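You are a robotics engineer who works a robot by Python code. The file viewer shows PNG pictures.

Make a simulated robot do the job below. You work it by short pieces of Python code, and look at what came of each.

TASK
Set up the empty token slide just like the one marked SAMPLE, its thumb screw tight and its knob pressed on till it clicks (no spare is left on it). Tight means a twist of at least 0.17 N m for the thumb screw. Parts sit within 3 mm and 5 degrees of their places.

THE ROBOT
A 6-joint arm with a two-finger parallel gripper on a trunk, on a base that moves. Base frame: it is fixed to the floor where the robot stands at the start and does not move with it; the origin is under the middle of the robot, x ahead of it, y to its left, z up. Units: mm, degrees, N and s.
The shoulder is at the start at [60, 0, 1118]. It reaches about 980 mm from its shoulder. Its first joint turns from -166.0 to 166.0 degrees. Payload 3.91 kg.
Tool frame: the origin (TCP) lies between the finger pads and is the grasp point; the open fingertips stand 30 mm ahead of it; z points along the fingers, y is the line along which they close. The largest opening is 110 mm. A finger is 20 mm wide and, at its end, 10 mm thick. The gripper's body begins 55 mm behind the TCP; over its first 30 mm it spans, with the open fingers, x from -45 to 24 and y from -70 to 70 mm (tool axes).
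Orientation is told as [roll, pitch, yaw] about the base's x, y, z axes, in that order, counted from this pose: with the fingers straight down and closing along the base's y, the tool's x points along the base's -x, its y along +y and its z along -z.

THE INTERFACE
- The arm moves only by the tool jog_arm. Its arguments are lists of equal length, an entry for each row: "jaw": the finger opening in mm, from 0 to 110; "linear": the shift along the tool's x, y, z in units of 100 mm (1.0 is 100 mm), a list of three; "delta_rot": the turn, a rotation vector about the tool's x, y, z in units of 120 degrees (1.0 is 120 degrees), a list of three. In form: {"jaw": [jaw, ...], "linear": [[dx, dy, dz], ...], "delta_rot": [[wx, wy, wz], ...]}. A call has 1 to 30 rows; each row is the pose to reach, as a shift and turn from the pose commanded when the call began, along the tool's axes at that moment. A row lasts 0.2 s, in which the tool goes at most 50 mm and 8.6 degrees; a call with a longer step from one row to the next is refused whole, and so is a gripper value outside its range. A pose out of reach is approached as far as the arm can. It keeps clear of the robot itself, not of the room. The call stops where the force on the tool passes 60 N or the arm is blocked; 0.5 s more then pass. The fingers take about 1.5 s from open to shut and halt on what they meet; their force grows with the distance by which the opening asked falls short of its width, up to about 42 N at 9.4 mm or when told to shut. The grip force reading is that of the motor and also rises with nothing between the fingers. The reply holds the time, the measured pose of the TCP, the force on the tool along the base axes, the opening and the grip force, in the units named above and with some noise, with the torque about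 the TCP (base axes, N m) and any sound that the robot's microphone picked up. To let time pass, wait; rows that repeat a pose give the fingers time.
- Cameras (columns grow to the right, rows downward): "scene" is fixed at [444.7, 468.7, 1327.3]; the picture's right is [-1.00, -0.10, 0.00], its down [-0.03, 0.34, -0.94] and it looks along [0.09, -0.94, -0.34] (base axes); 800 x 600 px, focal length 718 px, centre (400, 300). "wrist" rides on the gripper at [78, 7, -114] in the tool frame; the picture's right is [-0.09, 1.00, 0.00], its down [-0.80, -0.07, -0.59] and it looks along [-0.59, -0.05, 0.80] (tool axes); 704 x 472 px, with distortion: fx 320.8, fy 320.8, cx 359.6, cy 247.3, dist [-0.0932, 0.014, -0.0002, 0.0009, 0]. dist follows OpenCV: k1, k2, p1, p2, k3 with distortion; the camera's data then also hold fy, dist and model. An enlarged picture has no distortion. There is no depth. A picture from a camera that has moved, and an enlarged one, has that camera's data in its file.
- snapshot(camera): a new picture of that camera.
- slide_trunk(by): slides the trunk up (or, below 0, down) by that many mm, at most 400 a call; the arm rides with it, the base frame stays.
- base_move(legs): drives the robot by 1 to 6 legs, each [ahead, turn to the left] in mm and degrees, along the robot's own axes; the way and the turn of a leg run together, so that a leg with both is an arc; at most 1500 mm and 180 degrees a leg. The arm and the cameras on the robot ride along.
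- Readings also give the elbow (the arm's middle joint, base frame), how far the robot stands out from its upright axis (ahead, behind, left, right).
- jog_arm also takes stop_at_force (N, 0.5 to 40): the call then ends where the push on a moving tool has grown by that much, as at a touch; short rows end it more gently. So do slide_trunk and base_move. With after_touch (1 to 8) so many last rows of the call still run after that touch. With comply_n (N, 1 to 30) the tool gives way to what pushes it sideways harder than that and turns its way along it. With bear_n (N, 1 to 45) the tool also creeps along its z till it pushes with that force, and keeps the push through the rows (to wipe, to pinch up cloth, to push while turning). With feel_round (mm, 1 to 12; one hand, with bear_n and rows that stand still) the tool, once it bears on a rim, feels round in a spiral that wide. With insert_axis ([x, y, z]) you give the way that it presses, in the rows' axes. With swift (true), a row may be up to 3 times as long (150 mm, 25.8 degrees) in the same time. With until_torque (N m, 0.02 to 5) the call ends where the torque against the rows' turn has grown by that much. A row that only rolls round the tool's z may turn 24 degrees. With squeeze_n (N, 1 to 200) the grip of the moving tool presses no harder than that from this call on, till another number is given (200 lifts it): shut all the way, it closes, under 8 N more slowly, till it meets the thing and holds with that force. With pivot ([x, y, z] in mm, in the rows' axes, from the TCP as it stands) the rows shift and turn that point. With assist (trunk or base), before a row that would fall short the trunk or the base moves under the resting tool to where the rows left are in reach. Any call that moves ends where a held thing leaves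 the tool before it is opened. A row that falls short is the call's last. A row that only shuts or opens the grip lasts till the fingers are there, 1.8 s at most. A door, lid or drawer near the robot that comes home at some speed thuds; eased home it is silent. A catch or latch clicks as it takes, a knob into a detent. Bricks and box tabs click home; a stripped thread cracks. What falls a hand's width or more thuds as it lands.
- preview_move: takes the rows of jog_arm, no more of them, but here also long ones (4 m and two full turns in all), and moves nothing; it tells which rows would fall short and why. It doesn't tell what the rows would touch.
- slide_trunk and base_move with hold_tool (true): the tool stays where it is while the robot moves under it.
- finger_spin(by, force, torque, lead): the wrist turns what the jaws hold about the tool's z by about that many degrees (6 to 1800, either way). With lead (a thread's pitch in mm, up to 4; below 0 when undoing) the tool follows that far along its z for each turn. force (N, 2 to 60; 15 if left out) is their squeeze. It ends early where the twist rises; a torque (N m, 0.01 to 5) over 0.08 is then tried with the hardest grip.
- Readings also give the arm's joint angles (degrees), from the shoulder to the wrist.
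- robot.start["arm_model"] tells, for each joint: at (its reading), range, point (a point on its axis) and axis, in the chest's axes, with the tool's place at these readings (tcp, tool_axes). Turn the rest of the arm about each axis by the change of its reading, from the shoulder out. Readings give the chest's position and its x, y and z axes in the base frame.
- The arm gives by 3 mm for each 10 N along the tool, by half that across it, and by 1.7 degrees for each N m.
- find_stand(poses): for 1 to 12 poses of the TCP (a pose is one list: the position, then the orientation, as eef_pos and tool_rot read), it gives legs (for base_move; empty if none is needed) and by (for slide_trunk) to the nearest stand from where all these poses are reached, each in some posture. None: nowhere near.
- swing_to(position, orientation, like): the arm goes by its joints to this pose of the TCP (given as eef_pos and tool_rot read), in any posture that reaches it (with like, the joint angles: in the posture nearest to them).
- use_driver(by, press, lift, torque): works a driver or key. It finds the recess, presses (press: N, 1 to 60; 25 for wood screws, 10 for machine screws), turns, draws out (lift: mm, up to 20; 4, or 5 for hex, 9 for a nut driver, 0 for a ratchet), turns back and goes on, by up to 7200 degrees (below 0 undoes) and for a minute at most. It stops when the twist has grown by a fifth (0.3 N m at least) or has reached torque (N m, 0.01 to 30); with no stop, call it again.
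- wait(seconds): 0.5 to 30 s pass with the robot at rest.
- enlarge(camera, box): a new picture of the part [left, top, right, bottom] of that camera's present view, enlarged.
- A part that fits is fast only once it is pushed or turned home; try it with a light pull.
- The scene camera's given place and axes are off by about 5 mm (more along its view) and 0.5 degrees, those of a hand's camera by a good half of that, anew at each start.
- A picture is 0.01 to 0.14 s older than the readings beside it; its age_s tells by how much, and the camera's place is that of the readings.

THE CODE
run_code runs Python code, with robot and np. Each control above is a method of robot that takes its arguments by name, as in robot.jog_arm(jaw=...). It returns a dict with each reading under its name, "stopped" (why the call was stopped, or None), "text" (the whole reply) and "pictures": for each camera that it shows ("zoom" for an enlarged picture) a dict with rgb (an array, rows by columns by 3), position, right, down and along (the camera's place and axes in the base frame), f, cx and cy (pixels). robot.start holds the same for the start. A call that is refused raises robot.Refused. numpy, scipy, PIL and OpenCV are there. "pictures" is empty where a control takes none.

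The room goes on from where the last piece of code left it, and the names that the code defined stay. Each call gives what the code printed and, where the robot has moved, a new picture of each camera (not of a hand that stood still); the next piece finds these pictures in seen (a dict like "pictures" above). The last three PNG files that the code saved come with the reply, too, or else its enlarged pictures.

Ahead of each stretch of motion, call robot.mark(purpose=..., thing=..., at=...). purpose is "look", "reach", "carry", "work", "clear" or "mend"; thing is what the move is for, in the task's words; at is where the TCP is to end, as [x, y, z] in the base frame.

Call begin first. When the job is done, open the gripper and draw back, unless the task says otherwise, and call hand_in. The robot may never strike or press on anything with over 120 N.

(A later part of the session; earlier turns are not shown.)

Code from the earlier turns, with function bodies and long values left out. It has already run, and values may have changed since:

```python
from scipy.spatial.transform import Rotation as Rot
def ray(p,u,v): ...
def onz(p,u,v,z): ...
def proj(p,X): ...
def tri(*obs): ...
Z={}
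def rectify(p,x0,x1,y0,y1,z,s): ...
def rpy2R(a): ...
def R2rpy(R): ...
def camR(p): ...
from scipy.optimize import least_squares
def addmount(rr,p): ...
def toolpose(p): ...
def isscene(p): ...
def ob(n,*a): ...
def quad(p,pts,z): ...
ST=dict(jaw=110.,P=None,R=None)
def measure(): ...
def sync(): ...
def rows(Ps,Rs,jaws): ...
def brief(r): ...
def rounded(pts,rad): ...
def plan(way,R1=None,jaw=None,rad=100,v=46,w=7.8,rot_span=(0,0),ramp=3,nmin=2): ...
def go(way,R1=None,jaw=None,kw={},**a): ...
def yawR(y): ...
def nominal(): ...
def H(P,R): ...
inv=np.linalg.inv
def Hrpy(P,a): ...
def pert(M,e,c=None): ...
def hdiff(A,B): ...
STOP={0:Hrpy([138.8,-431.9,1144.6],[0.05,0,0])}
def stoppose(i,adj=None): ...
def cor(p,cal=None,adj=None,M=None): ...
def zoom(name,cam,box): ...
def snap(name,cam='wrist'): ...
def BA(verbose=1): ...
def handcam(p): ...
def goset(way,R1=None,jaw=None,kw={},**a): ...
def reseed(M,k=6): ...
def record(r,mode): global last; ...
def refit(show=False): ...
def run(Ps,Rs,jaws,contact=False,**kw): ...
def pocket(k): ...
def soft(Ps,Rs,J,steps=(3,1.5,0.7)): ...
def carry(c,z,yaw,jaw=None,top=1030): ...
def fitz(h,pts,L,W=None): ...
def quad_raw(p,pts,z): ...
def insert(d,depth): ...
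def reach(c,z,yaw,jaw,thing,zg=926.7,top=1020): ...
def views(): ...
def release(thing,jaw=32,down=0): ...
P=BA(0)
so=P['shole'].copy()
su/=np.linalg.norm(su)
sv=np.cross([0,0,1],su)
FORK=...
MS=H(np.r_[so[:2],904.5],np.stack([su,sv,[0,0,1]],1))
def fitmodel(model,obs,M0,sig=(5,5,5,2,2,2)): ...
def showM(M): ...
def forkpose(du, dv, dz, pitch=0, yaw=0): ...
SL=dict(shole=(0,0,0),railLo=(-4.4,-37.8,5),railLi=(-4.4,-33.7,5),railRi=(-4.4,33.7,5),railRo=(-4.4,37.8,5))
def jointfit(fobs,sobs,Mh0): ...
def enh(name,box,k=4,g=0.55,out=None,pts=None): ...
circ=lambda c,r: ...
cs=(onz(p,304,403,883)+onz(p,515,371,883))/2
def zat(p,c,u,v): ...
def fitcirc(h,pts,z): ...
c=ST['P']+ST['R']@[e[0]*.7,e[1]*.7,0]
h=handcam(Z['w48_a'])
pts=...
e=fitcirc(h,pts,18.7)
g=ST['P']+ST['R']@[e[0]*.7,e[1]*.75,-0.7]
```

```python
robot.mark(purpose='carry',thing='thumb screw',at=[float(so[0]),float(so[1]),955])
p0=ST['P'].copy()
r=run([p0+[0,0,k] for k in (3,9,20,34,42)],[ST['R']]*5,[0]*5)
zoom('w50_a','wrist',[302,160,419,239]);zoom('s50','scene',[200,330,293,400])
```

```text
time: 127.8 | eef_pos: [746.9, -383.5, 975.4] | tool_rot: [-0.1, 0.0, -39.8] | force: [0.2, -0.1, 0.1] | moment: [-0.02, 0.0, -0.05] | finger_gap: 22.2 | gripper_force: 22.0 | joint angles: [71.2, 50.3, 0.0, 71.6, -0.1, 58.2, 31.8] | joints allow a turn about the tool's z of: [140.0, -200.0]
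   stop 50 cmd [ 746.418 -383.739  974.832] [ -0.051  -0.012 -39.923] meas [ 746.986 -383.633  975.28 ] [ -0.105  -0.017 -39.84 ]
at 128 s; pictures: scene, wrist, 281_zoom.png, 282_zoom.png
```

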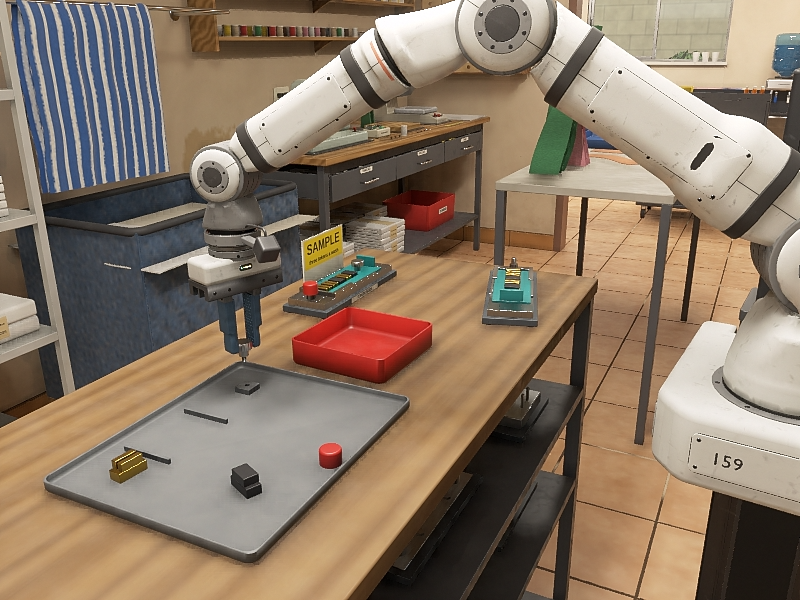

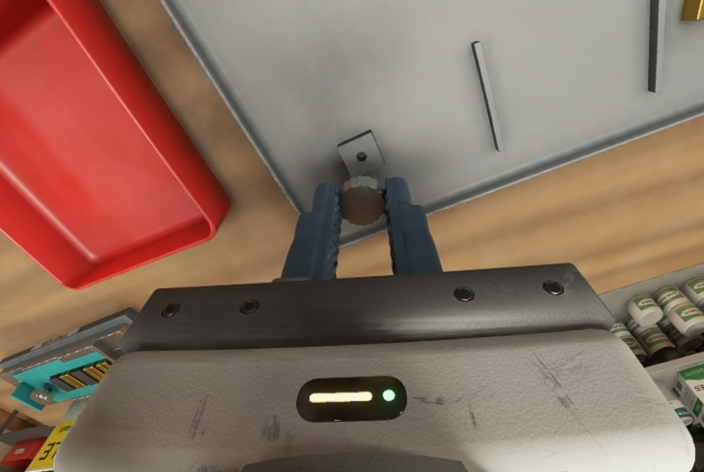

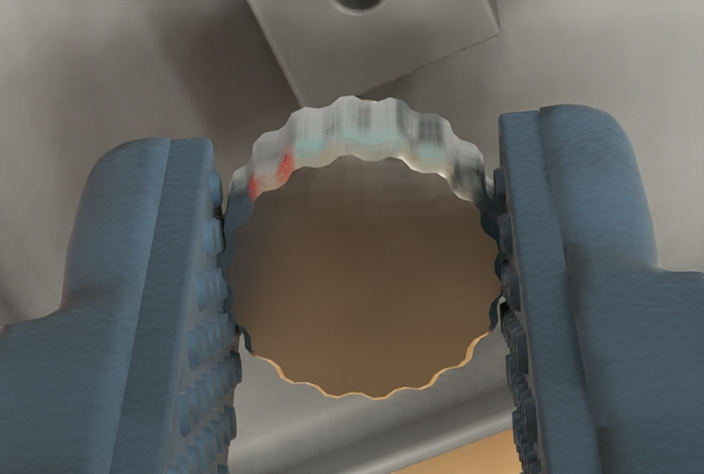

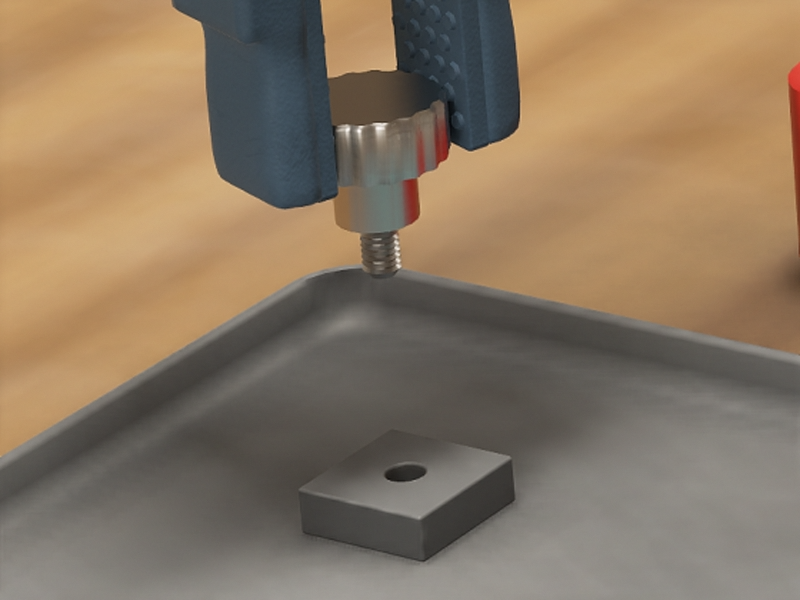

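```python
h=handcam(Z['w50_a']);pts=[(349,154),(388,156),(334,397),(378,400),(250,352),(471,360),(252,198),(477,205),(497,244),(499,290),(230,270),(292,382),(424,388),(300,168),(436,173)]
for z in (20,21,22):print(z,fitcirc(h,pts,z))
pb=[(348,96),(394,98),(299,110),(441,115),(256,141),(480,151)]
for z in (30,31,32):print(z,fitcirc(h,pb,z))
p=cor(Z['s50']);c=ST['P']
for n,uv in dict(top=(371,99),neck=(377,217),tip=(381,272),tL=(360,250),tR=(401,248)).items():print(n,zat(p,c,*uv))
print(proj(p,[c-[0,0,45],c-[0,0,46]]))
enh('s50',[340,215,420,290],k=10,g=0.9)
im=Z['s50']['rgb'][228:282,388:398].astype(float).mean((1,2));print(im.round())
```

```text
20 [ 0.671  0.022 11.314]
21 [ 0.111 -0.025 11.397]
22 [-0.448 -0.073 11.481]
30 [ 0.595  0.064 11.887]
31 [ 0.074  0.021 11.969]
32 [-0.448 -0.023 12.05 ]
top [ 746.355 -383.761  955.146]
neck [ 747.032 -383.522  935.185]
tip [ 747.178 -383.47   925.764]
tL [ 749.899 -382.496  929.89 ]
tR [ 743.986 -384.589  929.5  ]
[[384.086 247.793]
 [384.615 253.615]]
[114. 113. 104.  85.  71.  74.  89. 109. 121. 116. 102.  95. 106. 119.
 126. 124. 113. 110. 118. 126. 127. 121. 112. 110. 116. 123. 114. 104.
 104. 106. 111. 112. 103.  97.  96.  96. 104. 105.  94.  90.  90.  88.
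  78.  72.  71.  75.  78.  80.  82.  80.  81.  82.  80.  80.]
at 128 s; pictures: s50.png
```

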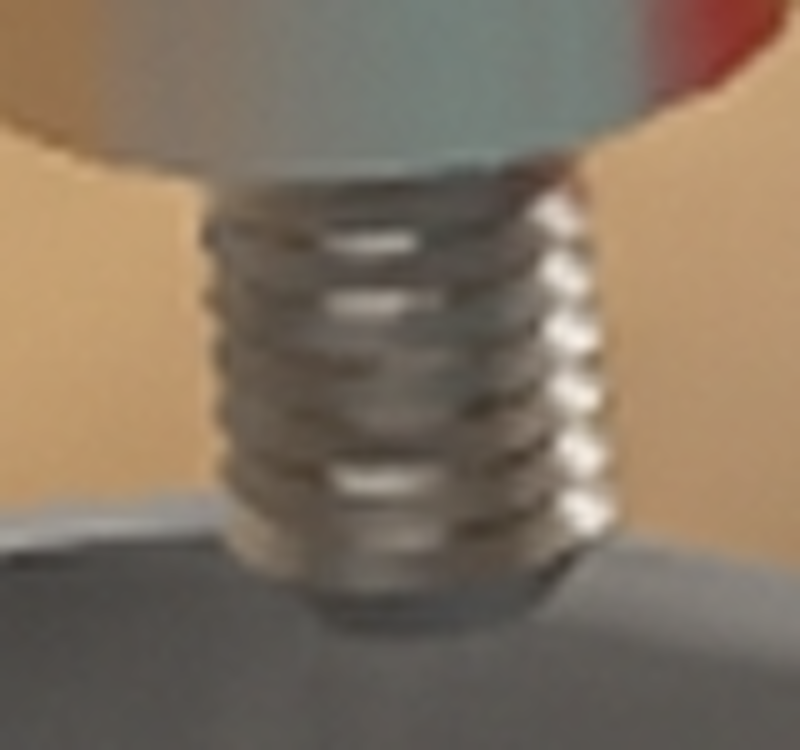

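```python
c=so-0.4*sv
p0=ST['P'].copy()
pl=soft(*plan([[p0[0],p0[1],1030],[c[0],c[1],1030],[c[0],c[1],961+12.2]],yawR(86.2),rad=90,rot_span=(5,25),w=8.2),steps=(7,3,1.5,.7))
print(len(pl[0]),R2rpy(pl[1][8]))
r=run(*pl)
snap('W51');zoom('w51_a','wrist',[270,110,450,231]);zoom('w51_h','wrist',[302,160,419,239]);zoom('s51','scene',[465,250,558,320])
```

```text
23 [-0.03   0.009 20.926]
time: 132.5 | eef_pos: [374.7, -735.0, 963.1] | tool_rot: [-0.2, 0.1, 86.1] | force: [-0.3, 0.4, -0.7] | moment: [-0.02, 0.03, -0.01] | finger_gap: 22.2 | gripper_force: 21.8 | joint angles: [120.2, 34.8, 0.0, 104.7, 0.1, 40.2, -143.2] | joints allow a turn about the tool's z of: [310.0, -30.0]
   stop 51 cmd [ 375.169 -734.383  961.083] [-0.017  0.011 86.19 ] meas [ 374.887 -735.182  961.938] [-0.214  0.069 86.049]
at 132 s; pictures: scene, wrist, 287_zoom.png, 288_zoom.png, 289_zoom.png
```

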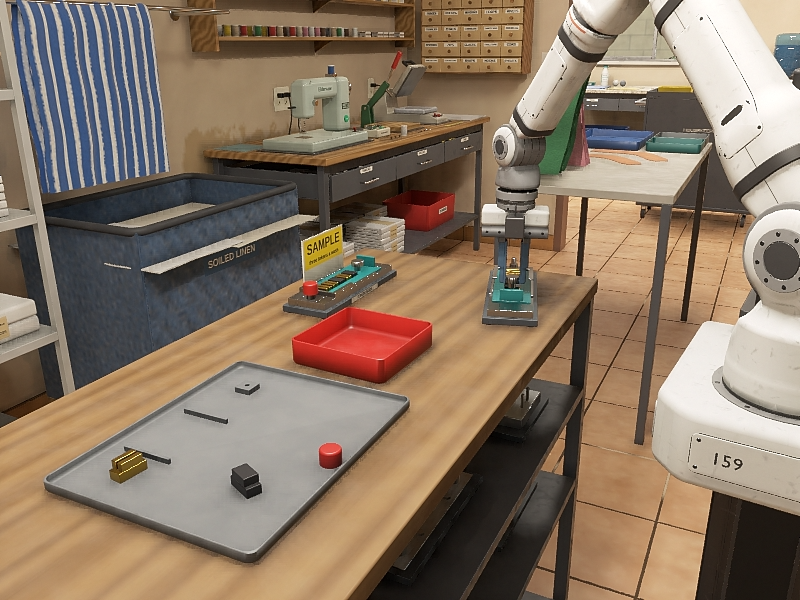

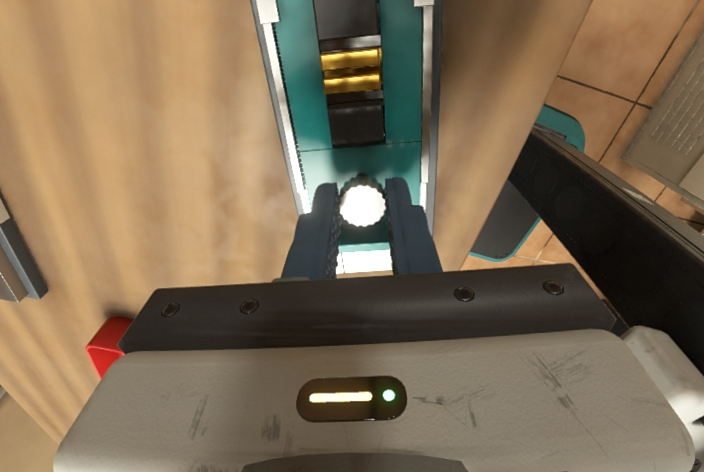

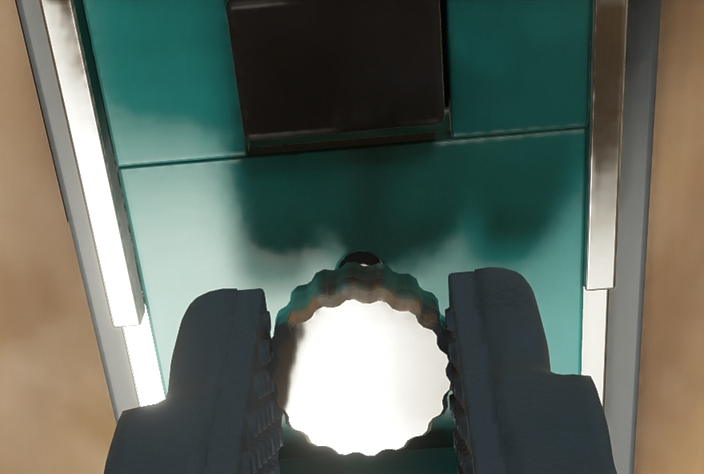

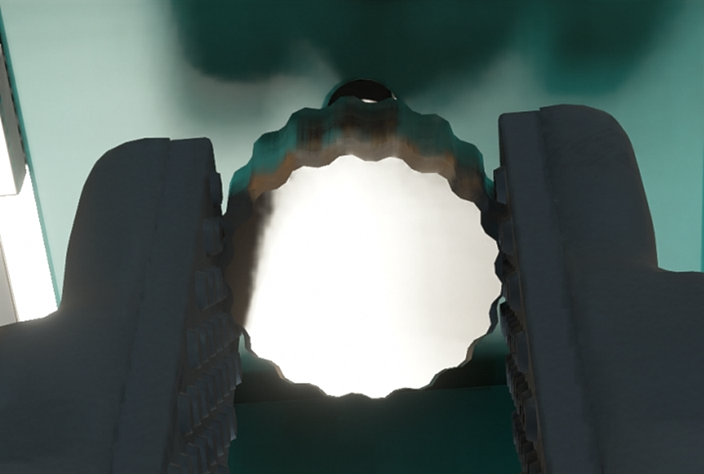

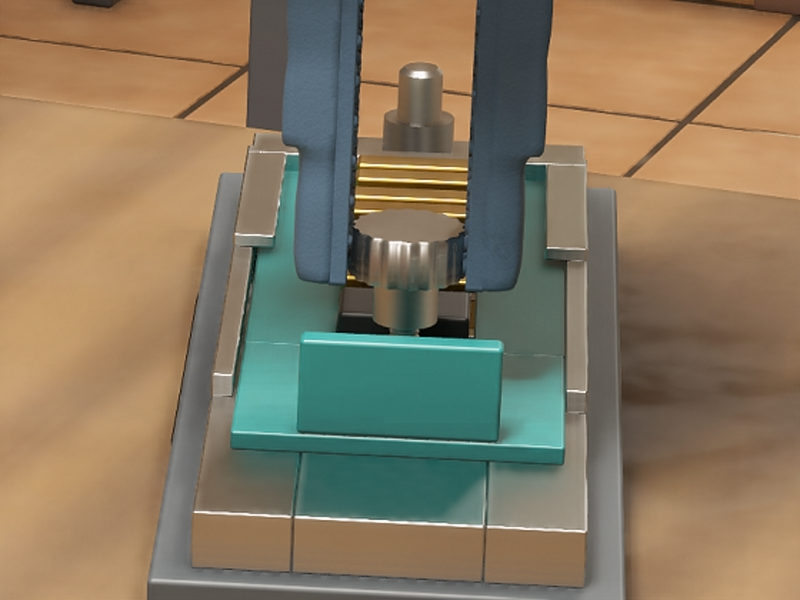

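```python
Mcur=H(ST['P'],ST['R'])
Ms=fitmodel(SL,[('w51_a','railRo',114,327),('w51_a','railRi',140,324),('w51_a','railLi',587,289),('w51_a','railLo',613,288)],inv(Mcur)@MS,sig=(2,2,1,.15,.15,.2));showM(Ms)
Mk=fitmodel(FORK,[('w51_a','seam1',118,167),('w51_a','in2',248,156),('w51_a','in1',452,138),('w51_a','seam2',589,128)],inv(Mcur)@MS@H([0,-.6,3.2],np.eye(3)),sig=(2,2,1,.15,.15,.4));showM(Mk)
h=handcam(Z['w51_h']);print(onz(h,362,79,Mk[2,3]),fitcirc(h,[(326,105),(340,85),(362,78),(385,84),(398,98)],Mk[2,3]))
p=cor(Z['s51'])
for n,uv in dict(neck=(405.5,319),head=(408.5,225)).items():print(n,(inv(MS)@np.r_[zat(p,so,*uv),1])[:3])
```

```text
res [-0.4 -0.4  0.1  0.5 -0.7  0.6  1.  -0.6] sd [0.17 0.08 0.34 0.14 0.15 0.12]
   [-0.44 -0.53 57.52] [179.98  -0.01   0.06]
  res [-0.6  0.4  0.6 -0.4  0.7  0.4 -0.6 -0.3] sd [0.15 0.08 0.42 0.15 0.15 0.15]
   [ 0.15 -0.03 53.51] [179.96  -0.01   0.16]
[ 3.715  0.147 53.511] [ 0.154 -0.033  3.679]
neck [ 0.006 -0.692 17.227]
head [ 0.004 -0.425 37.413]
at 132 s; pictures: none, as the robot has not moved
```

```python
g=ST['P']+ST['R']@[0,-0.35,0]
Ps=[g+[0,0,-k] for k in (1,2.2,3.4,4.6,5.8,7,8,9,10)]
r=run(Ps,[ST['R']]*len(Ps),[0]*len(Ps),stop_at_force=3,contact=True)
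zoom('w52_a','wrist',[270,110,450,231]);zoom('s52','scene',[465,250,558,320])
```

```text
time: 134.5 | eef_pos: [374.5, -734.9, 954.6] | tool_rot: [-0.1, 0.1, 86.1] | force: [-0.3, 1.5, -0.1] | moment: [0.04, 0.01, 0.08] | finger_gap: 22.1 | gripper_force: 21.5 | joint angles: [120.2, 35.7, 0.0, 104.8, 0.1, 39.3, -143.1] | joints allow a turn about the tool's z of: [310.0, -30.0] | stopped in row 8: the force on the tool changed by as much as was asked; the commanded pose now lies on the row's line, as far along as the tool got
   stop 52 cmd [ 375.518 -734.406  954.277] [-0.017  0.011 86.19 ] meas [ 374.512 -734.303  954.277] [-0.117  0.11  86.068]
at 135 s; pictures: scene, wrist, 294_zoom.png, 295_zoom.png
```

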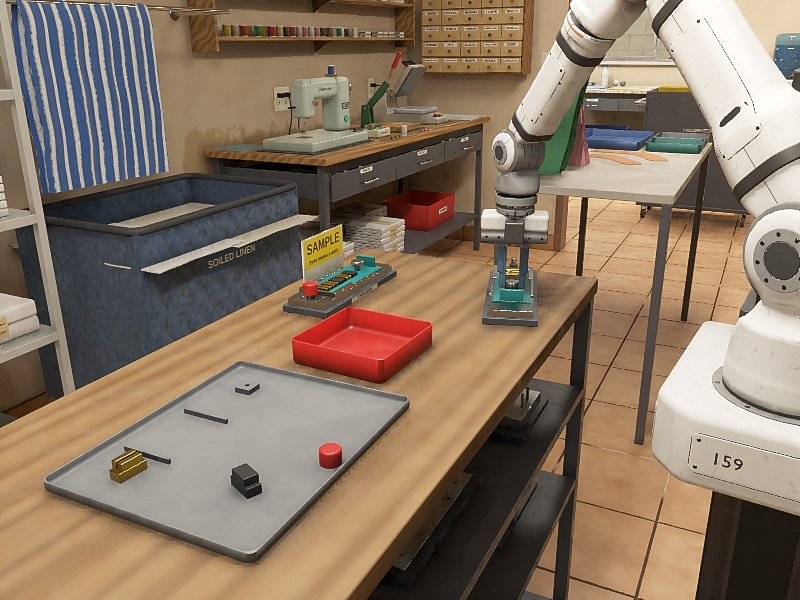

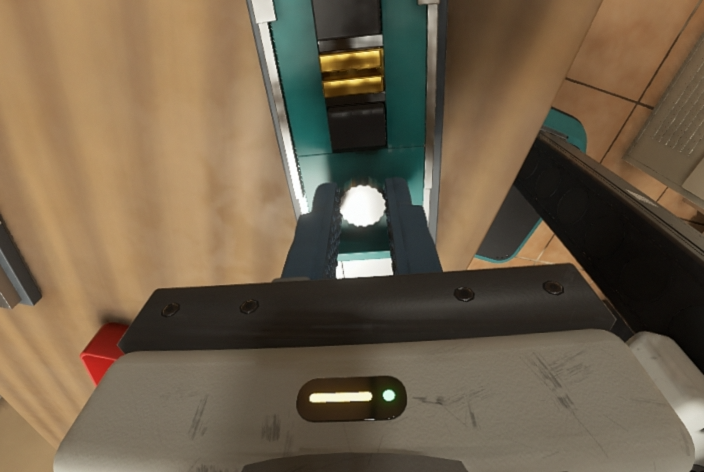

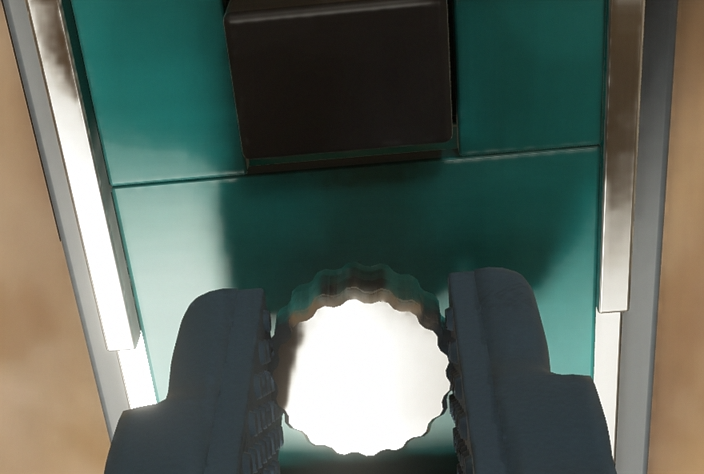

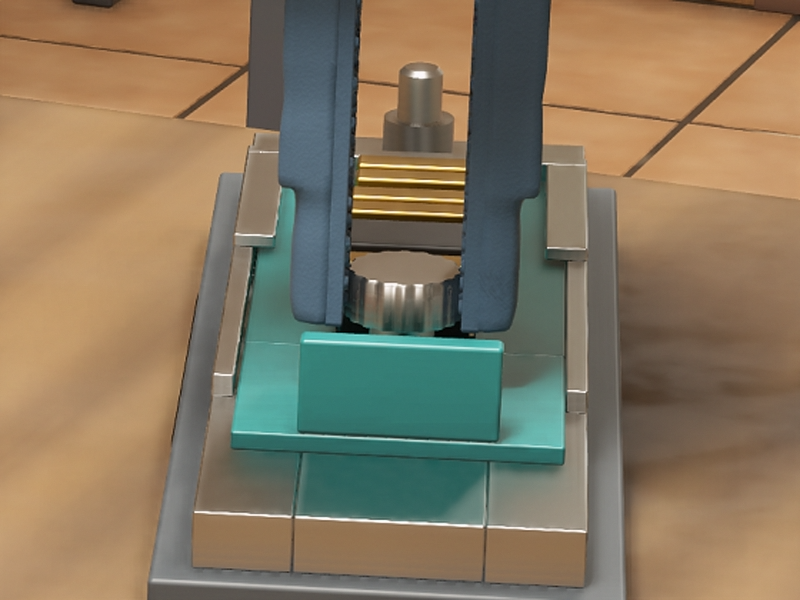

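```python
p=cor(Z['s52']);print((inv(MS)@np.r_[zat(p,so,403.5,268),1])[:3])
robot.mark(purpose='work',thing='thumb screw',at=[float(so[0]),float(so[1]),948.5])
angs=[10,28]+list(range(50,291,22))+[296]
r=robot.jog_arm(jaw=[0]*len(angs),linear=[[0,0,0]]*len(angs),delta_rot=[[0,0,a/120] for a in angs],bear_n=4,until_torque=0.2)
ST['R']=ST['R']@Rot.from_euler('z',angs[-1],degrees=True).as_matrix()
record(r,'new')
zoom('w53_a','wrist',[270,130,450,251]);zoom('s53','scene',[465,250,558,320])
```

```text
[-0.002  0.183 28.175]
Traceback (most recent call last):
  File "code66", line 4, in <module>
    r=robot.jog_arm(jaw=[0]*len(angs),linear=[[0,0,0]]*len(angs),delta_rot=[[0,0,a/120] for a in angs],bear_n=4,until_torque=0.2)
Refused: row 14 steps farther than a row can; nothing moved
at 135 s; pictures: scene, wrist
```

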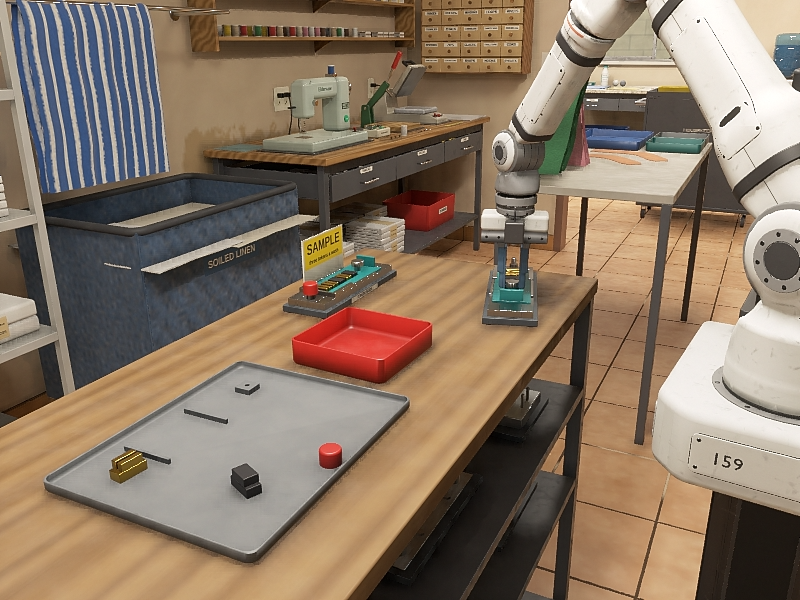

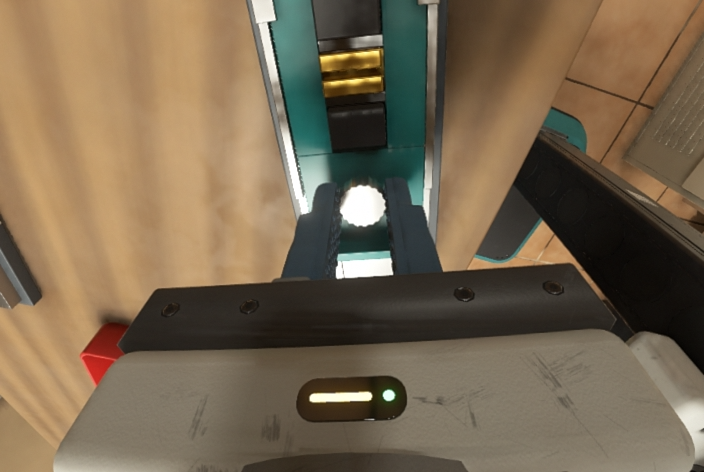

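```python
angs=[8,24]+list(range(44,285,20))+[296]
r=robot.jog_arm(jaw=[0]*len(angs),linear=[[0,0,0]]*len(angs),delta_rot=[[0,0,a/120] for a in angs],bear_n=4,until_torque=0.2)
ST['R']=ST['R']@Rot.from_euler('z',angs[-1],degrees=True).as_matrix()
record(r,'new')
zoom('w53_a','wrist',[270,130,450,251]);zoom('s53','scene',[465,250,558,320])
```

```text
time: 138.2 | eef_pos: [374.8, -734.9, 953.8] | tool_rot: [0.2, -0.1, 149.8] | force: [0.8, -0.3, 3.8] | moment: [-0.02, 0.04, 0.02] | finger_gap: 22.1 | gripper_force: 21.5 | joint angles: [120.1, 35.9, 0.0, 104.6, -0.3, 39.5, 153.5] | joints allow a turn about the tool's z of: [20.0, -320.0]
   stop 53 cmd [ 374.748 -734.796  953.268] [  0.201  -0.108 149.839] meas [ 374.748 -734.796  953.268] [  0.201  -0.108 149.839]
at 138 s; pictures: scene, wrist, 301_zoom.png, 302_zoom.png
```

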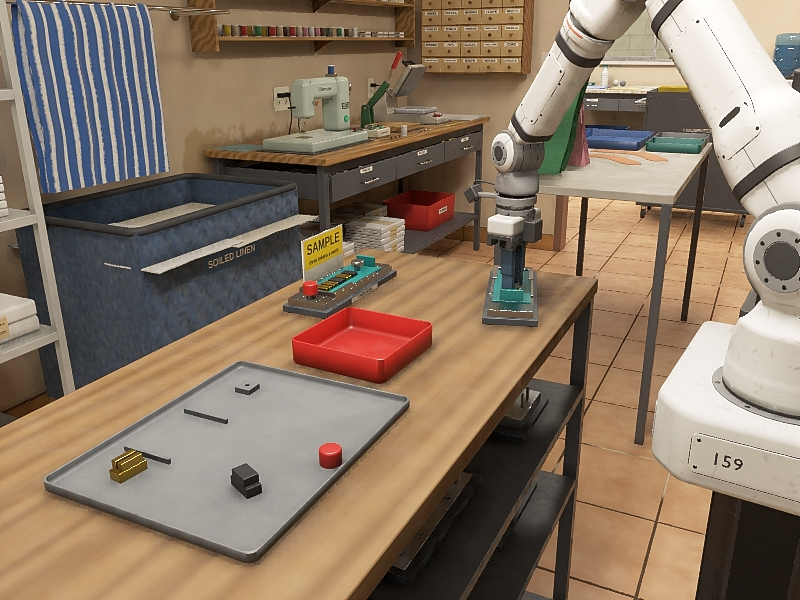

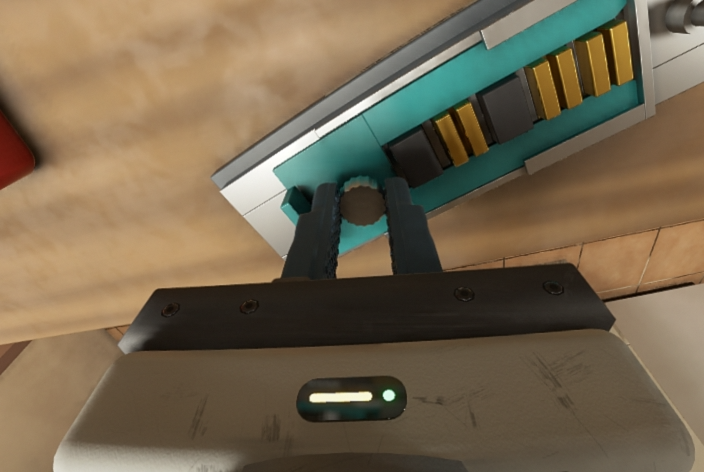

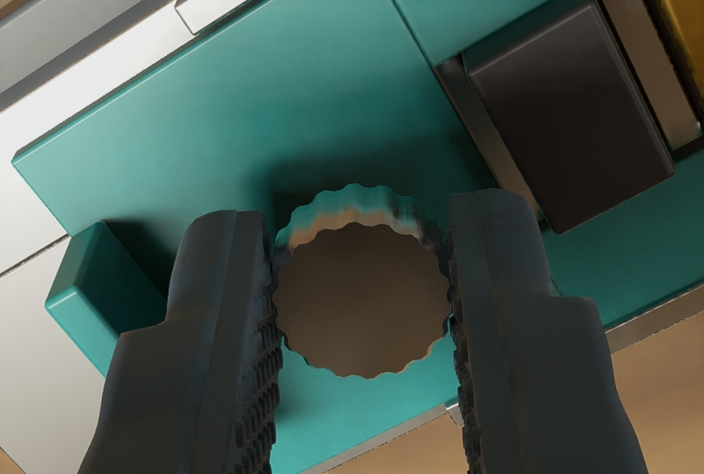

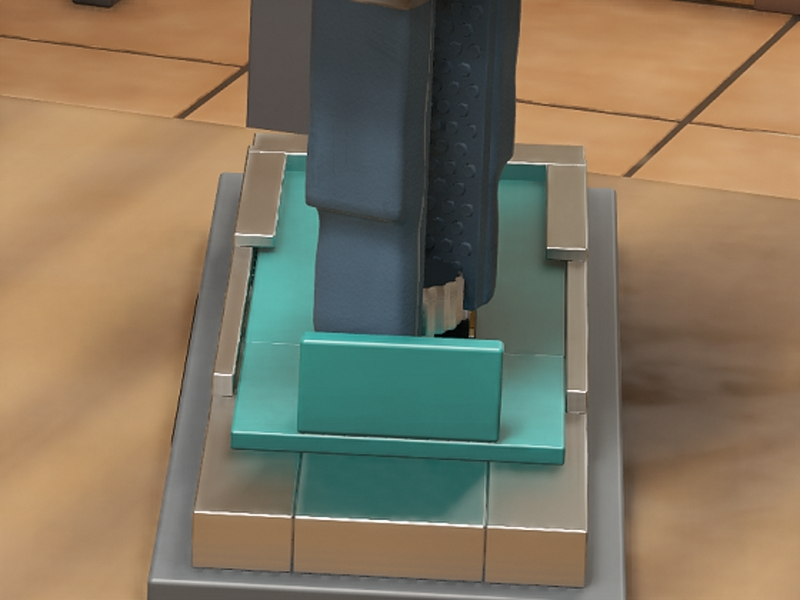

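```python
MFS=MS@H([0,-.6,3.2],np.eye(3))
Mk=fitmodel(FORK,[('w52_a','seam1',112,187),('w52_a','in2',246,175),('w52_a','in1',458,157),('w52_a','seam2',602,146)],inv(STOP[52])@MFS,sig=(2,2,2,.15,.15,.4));showM(Mk)
Mk=fitmodel(FORK,[('w53_a','corner',11,161),('w53_a','in2',433,68),('w53_a','tabRR',45,304),('w53_a','tabRF',76,289)],inv(STOP[53])@MFS,sig=(2,2,2,.15,.15,.4));showM(Mk)
r=robot.finger_spin(by=720,lead=1.0,torque=0.25)
print(r['text']);record(r,'new');ST['jaw']=r['finger_gap']
zoom('w54_a','wrist',[270,130,450,251]);zoom('s54','scene',[465,250,558,320])
```

```text
res [-1.1  0.2  1.1 -0.   1.4  0.  -1.4 -0.2] sd [0.16 0.08 0.42 0.15 0.15 0.15]
   [ 0.27  0.41 45.5 ] [179.84  -0.11   0.04]
  res [-0.   1.4  0.2  0.1 -1.5  1.7  1.3 -3.1] sd [0.19 0.11 0.38 0.14 0.15 0.16]
   [-0.06  0.45 44.55] [-179.76   -0.08   63.83]
time: 169.1
eef_pos: [375.5, -735.0, 950.1]
tool_rot: [0.4, -0.3, 149.3]
force: [-0.3, -1.3, 0.5]
mean force: [0.04, 0.22, 0.06]
moment: [-0.01, 0.0, -0.02]
finger_gap: 35.7
gripper_force: 0.1
joint angles: [120.0, 36.2, 0.0, 104.6, -0.9, 39.2, 154.5]
elbow: [233.7, -516.6, 1418.5]
trunk travel left (down, up): [-543.0, 67.0]
robot x, y, heading: [58.5, -343.7, 63.3]
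stands out: [260.0, 263.0, 263.0, 562.0]
chest position: [59.4, -344.6, 1116.8]
chest axes: [[0.452, 0.892, 0.0002], [-0.892, 0.452, 0.0], [0.0, -0.0002, 1.0]]
fingers rolled: 720.0
strokes: 5
time: 169.1 | eef_pos: [375.5, -735.0, 950.1] | tool_rot: [0.4, -0.3, 149.3] | force: [-0.3, -1.3, 0.5] | mean force: [0.04, 0.22, 0.06] | moment: [-0.01, 0.0, -0.02] | finger_gap: 35.7 | gripper_force: 0.1 | joint angles: [120.0, 36.2, 0.0, 104.6, -0.9, 39.2, 154.5] | fingers rolled: 720.0 | strokes: 5
   stop 54 cmd [ 375.689 -735.307  950.225] [  0.405  -0.295 149.34 ] meas [ 375.689 -735.307  950.225] [  0.405  -0.295 149.34 ]
at 169 s; pictures: scene, wrist, 306_zoom.png, 307_zoom.png
```

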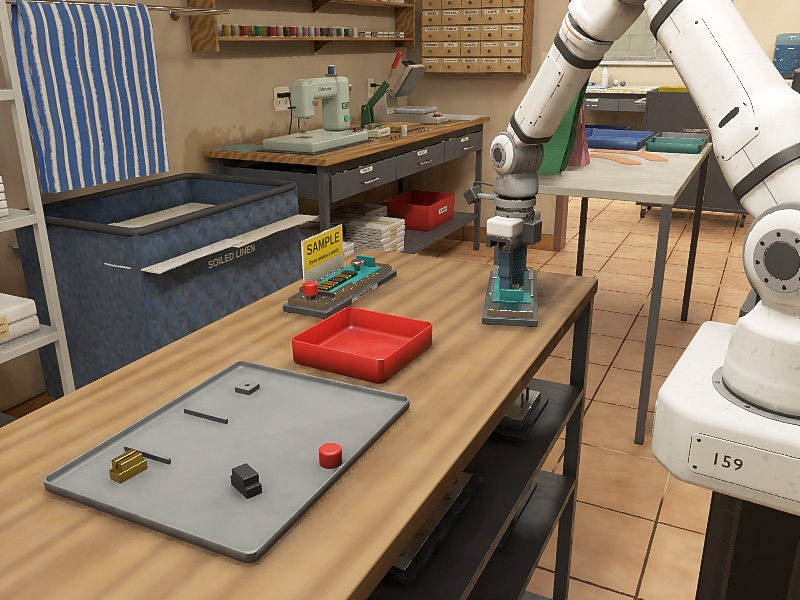

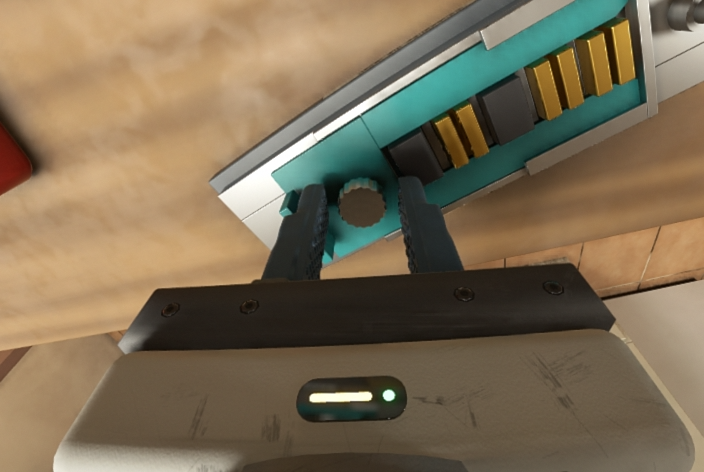

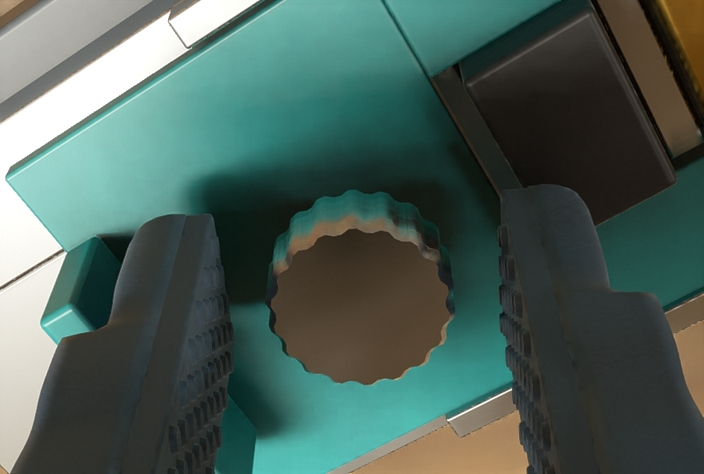

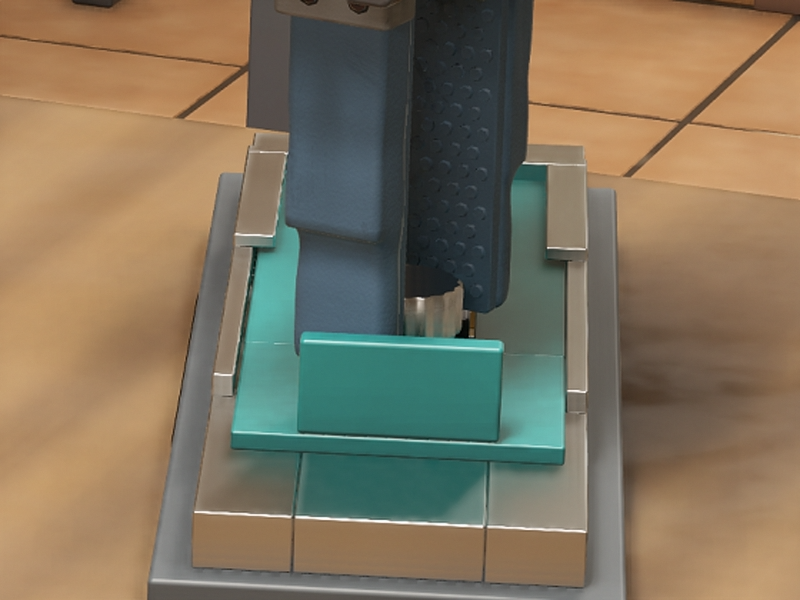

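```python
r=robot.finger_spin(by=1200,lead=1.0,torque=0.25)
record(r,'new');ST['jaw']=r['finger_gap']
zoom('w55_a','wrist',[270,130,450,251]);zoom('s55','scene',[465,250,558,320])
```

```text
time: 202.6 | eef_pos: [376.0, -736.7, 949.3] | tool_rot: [0.0, 0.8, 3.5] | force: [0.1, 0.5, -0.4] | mean force: [-0.23, 0.31, 0.5] | moment: [-0.02, 0.01, 0.0] | finger_gap: 36.1 | gripper_force: 0.1 | joint angles: [119.9, 36.5, 0.0, 104.3, -1.1, 39.6, -59.4] | fingers rolled: 442.0 | strokes: 6 | stopped: the twist at the wrist rose to the torque asked for
   stop 55 cmd [ 375.342 -735.828  948.7  ] [0.016 0.845 3.506] meas [ 375.342 -735.828  948.7  ] [0.016 0.845 3.506]
at 203 s; pictures: scene, wrist, 311_zoom.png, 312_zoom.png
```

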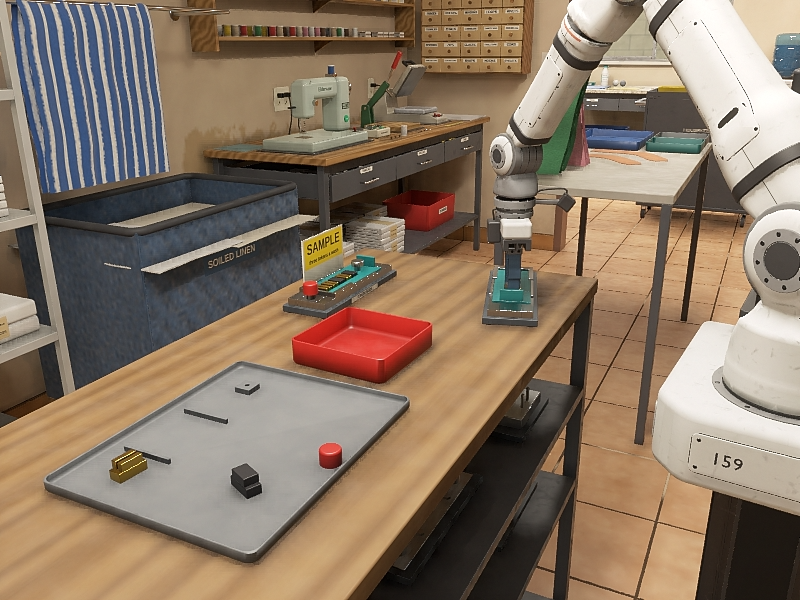

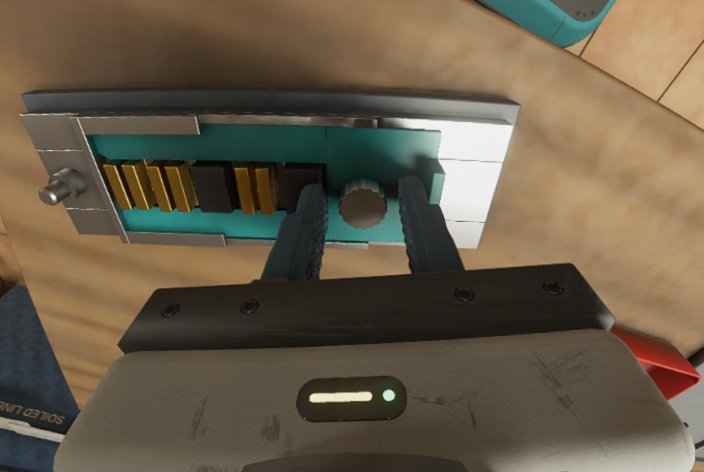

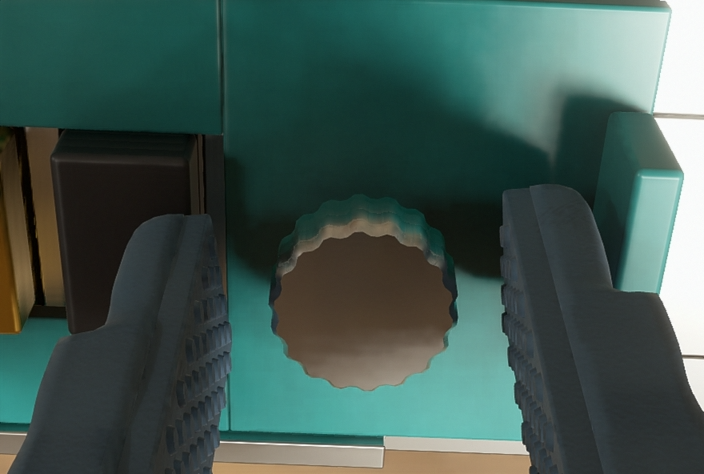

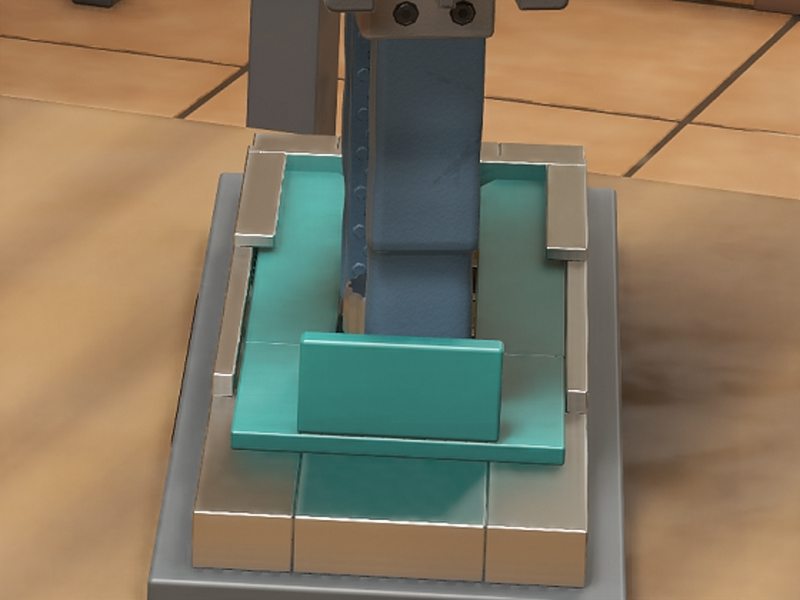

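```python
p0=ST['P'].copy()
robot.mark(purpose='clear',thing='thumb screw',at=[float(p0[0]),float(p0[1]),float(p0[2]+40)])
r=run([p0+[0,0,k] for k in (5,16,31,40)],[ST['R']]*4,[36]*4)
snap('W56');zoom('w56_a','wrist',[290,110,470,231]);zoom('s56','scene',[465,250,558,320]);zoom('s_knob','scene',[290,425,370,485])
```

```text
time: 203.9 | eef_pos: [375.6, -735.6, 988.6] | tool_rot: [0.0, 0.8, 3.6] | force: [0.6, 0.6, 0.7] | moment: [0.0, 0.03, 0.01] | finger_gap: 36.1 | gripper_force: 0.0 | joint angles: [120.0, 32.6, 0.0, 103.4, -1.0, 44.4, -59.6] | joints allow a turn about the tool's z of: [230.0, -110.0]
   stop 56 cmd [ 375.713 -735.625  988.329] [0.027 0.825 3.554] meas [ 376.072 -735.461  987.951] [0.041 0.804 3.602]
at 204 s; pictures: scene, wrist, 317_zoom.png, 318_zoom.png, 319_zoom.png
```

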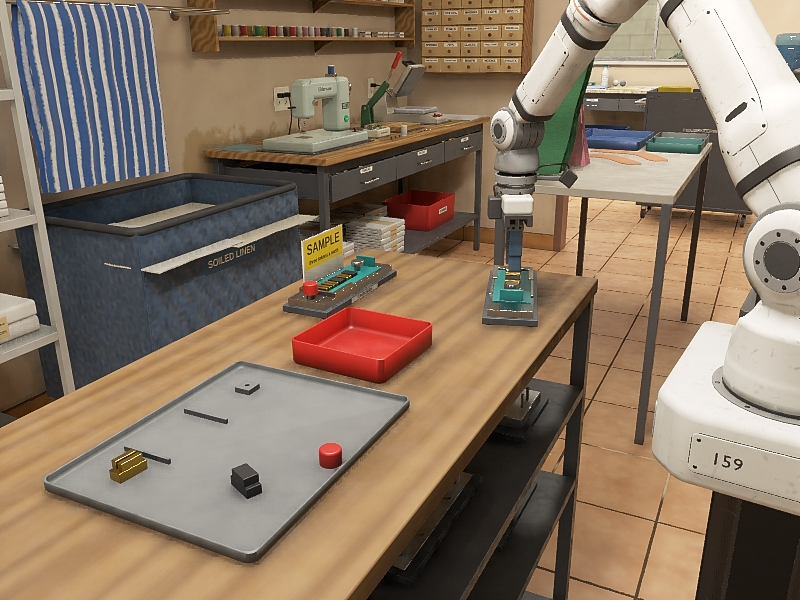

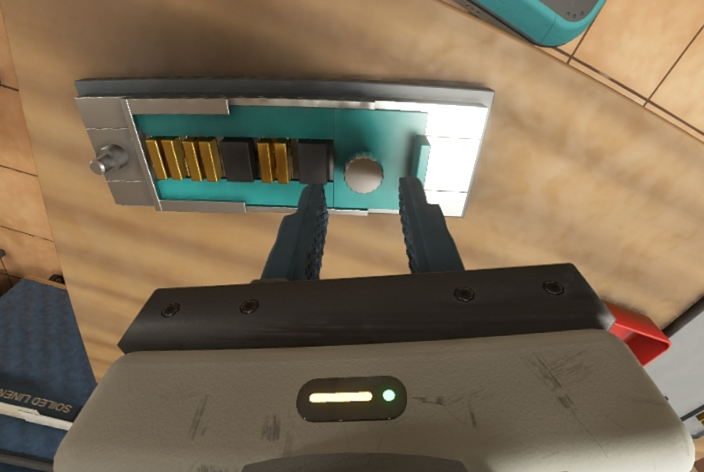

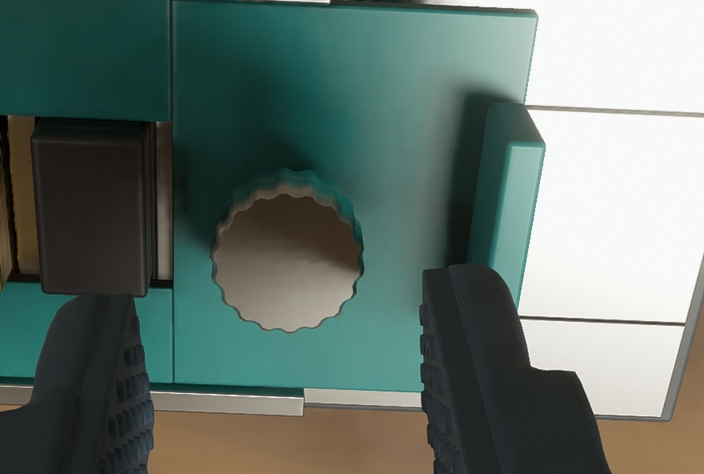

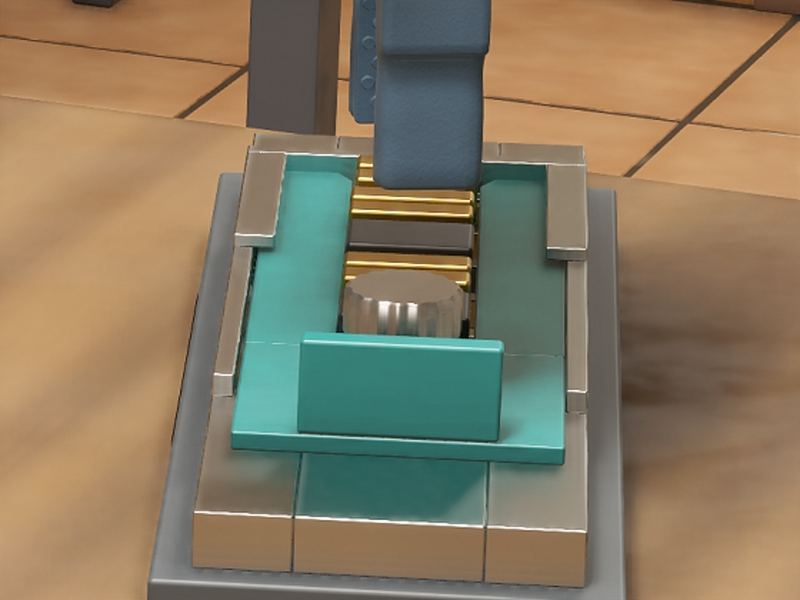

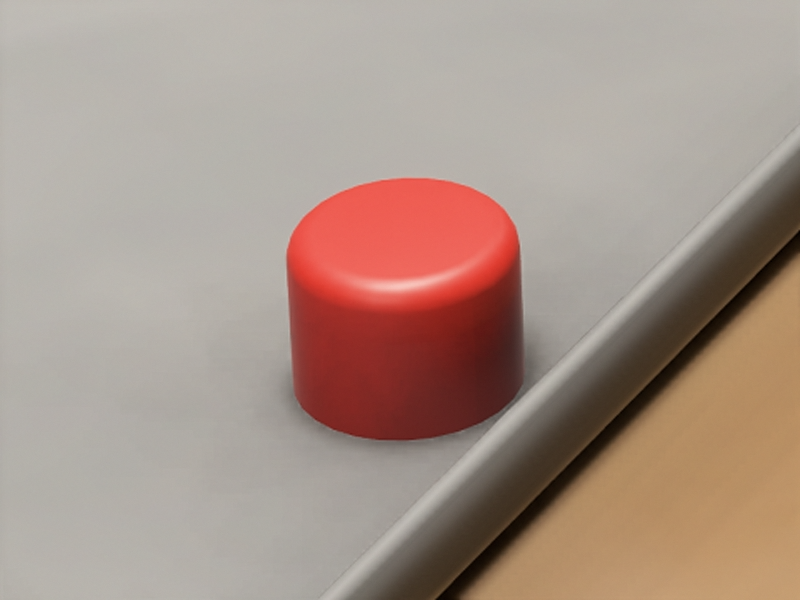

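```python
p=cor(Z['s56']);print('head',(inv(MS)@np.r_[zat(p,so,403,286),1])[:3],'tab',(inv(MS)@np.r_[zat(p,so-34*su,402,339.5),1])[:3],'plate',(inv(MS)@np.r_[zat(p,so-36.9*su,398,440),1])[:3])
p=cor(Z['s_knob']);k=fitcirc(p,[(294,395),(330,428),(400,440),(470,427),(524,378),(505,409)],883);print(k)
ck=np.r_[k[:2],883];print(zat(p,ck,403,229))
print(fitcirc(cor(Z['w31_knob']),[(365,118),(440,140),(500,195),(528,250),(524,295)],883))
zoom('w56_pin','wrist',[55,120,172,199])
p=cor(Z['s51']);pin=P['pin'];print(pin)
for n,uv in dict(top=(421,67),L=(398,90),R=(443,90),collarL=(384,116),collarR=(454,119),collartop=(419,117)).items():print(n,zat(p,pin,*uv))
```

```text
head [-0.001  0.118 24.307] tab [-33.996  -0.482  24.388] plate [-36.894  -0.628   4.161]
[ 598.384 -217.321   13.154]
[ 598.286 -217.342  901.919]
[ 599.409 -216.732   13.024]
[ 363.815 -902.534  925.501]
top [ 364.211 -902.557  925.919]
L [ 369.186 -902.832  920.224]
R [ 358.989 -902.229  920.619]
collarL [ 372.104 -902.977  913.87 ]
collarR [ 356.185 -902.037  913.778]
collartop [ 364.14  -902.553  913.93 ]
at 204 s; pictures: 321_zoom.png
```

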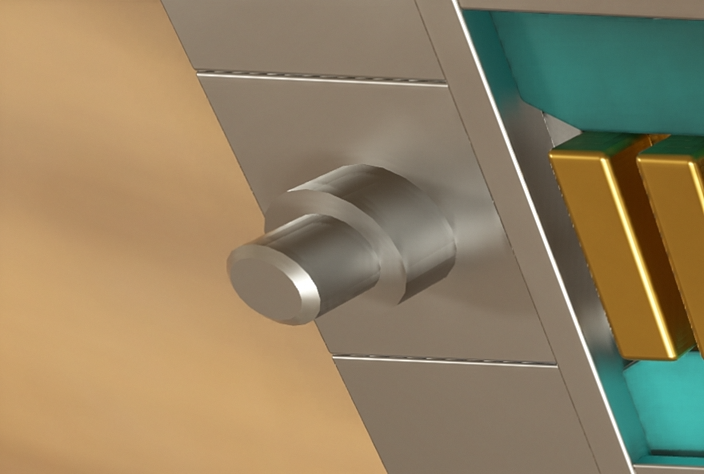

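```python
ck=np.array([598.8,-217.1,0])
robot.mark(purpose='reach',thing='red knob',at=[598.8,-217.1,917])
p0=ST['P'].copy()
r=run(*soft(*plan([[p0[0]+5,p0[1]+12,1020],[ck[0],ck[1],1020],[ck[0],ck[1],945+9]],yawR(-21),40,rad=130,rot_span=(10,30),v=48),steps=(6,3)))
snap('W57');zoom('w57_a','wrist',[302,140,419,219])
```

```text
time: 208.0 | eef_pos: [596.4, -215.8, 944.6] | tool_rot: [-0.3, 0.1, -20.7] | force: [-0.1, 0.9, -0.5] | moment: [-0.02, -0.01, 0.01] | finger_gap: 40.1 | gripper_force: 0.1 | joint angles: [54.7, 35.3, 0.0, 107.7, -0.3, 37.2, 29.4] | joints allow a turn about the tool's z of: [140.0, -200.0]
   stop 57 cmd [ 597.25  -216.175  943.942] [ -0.091   0.038 -20.851] meas [ 596.925 -215.445  943.581] [ -0.249   0.11  -20.687]
at 208 s; pictures: scene, wrist, 325_zoom.png
```

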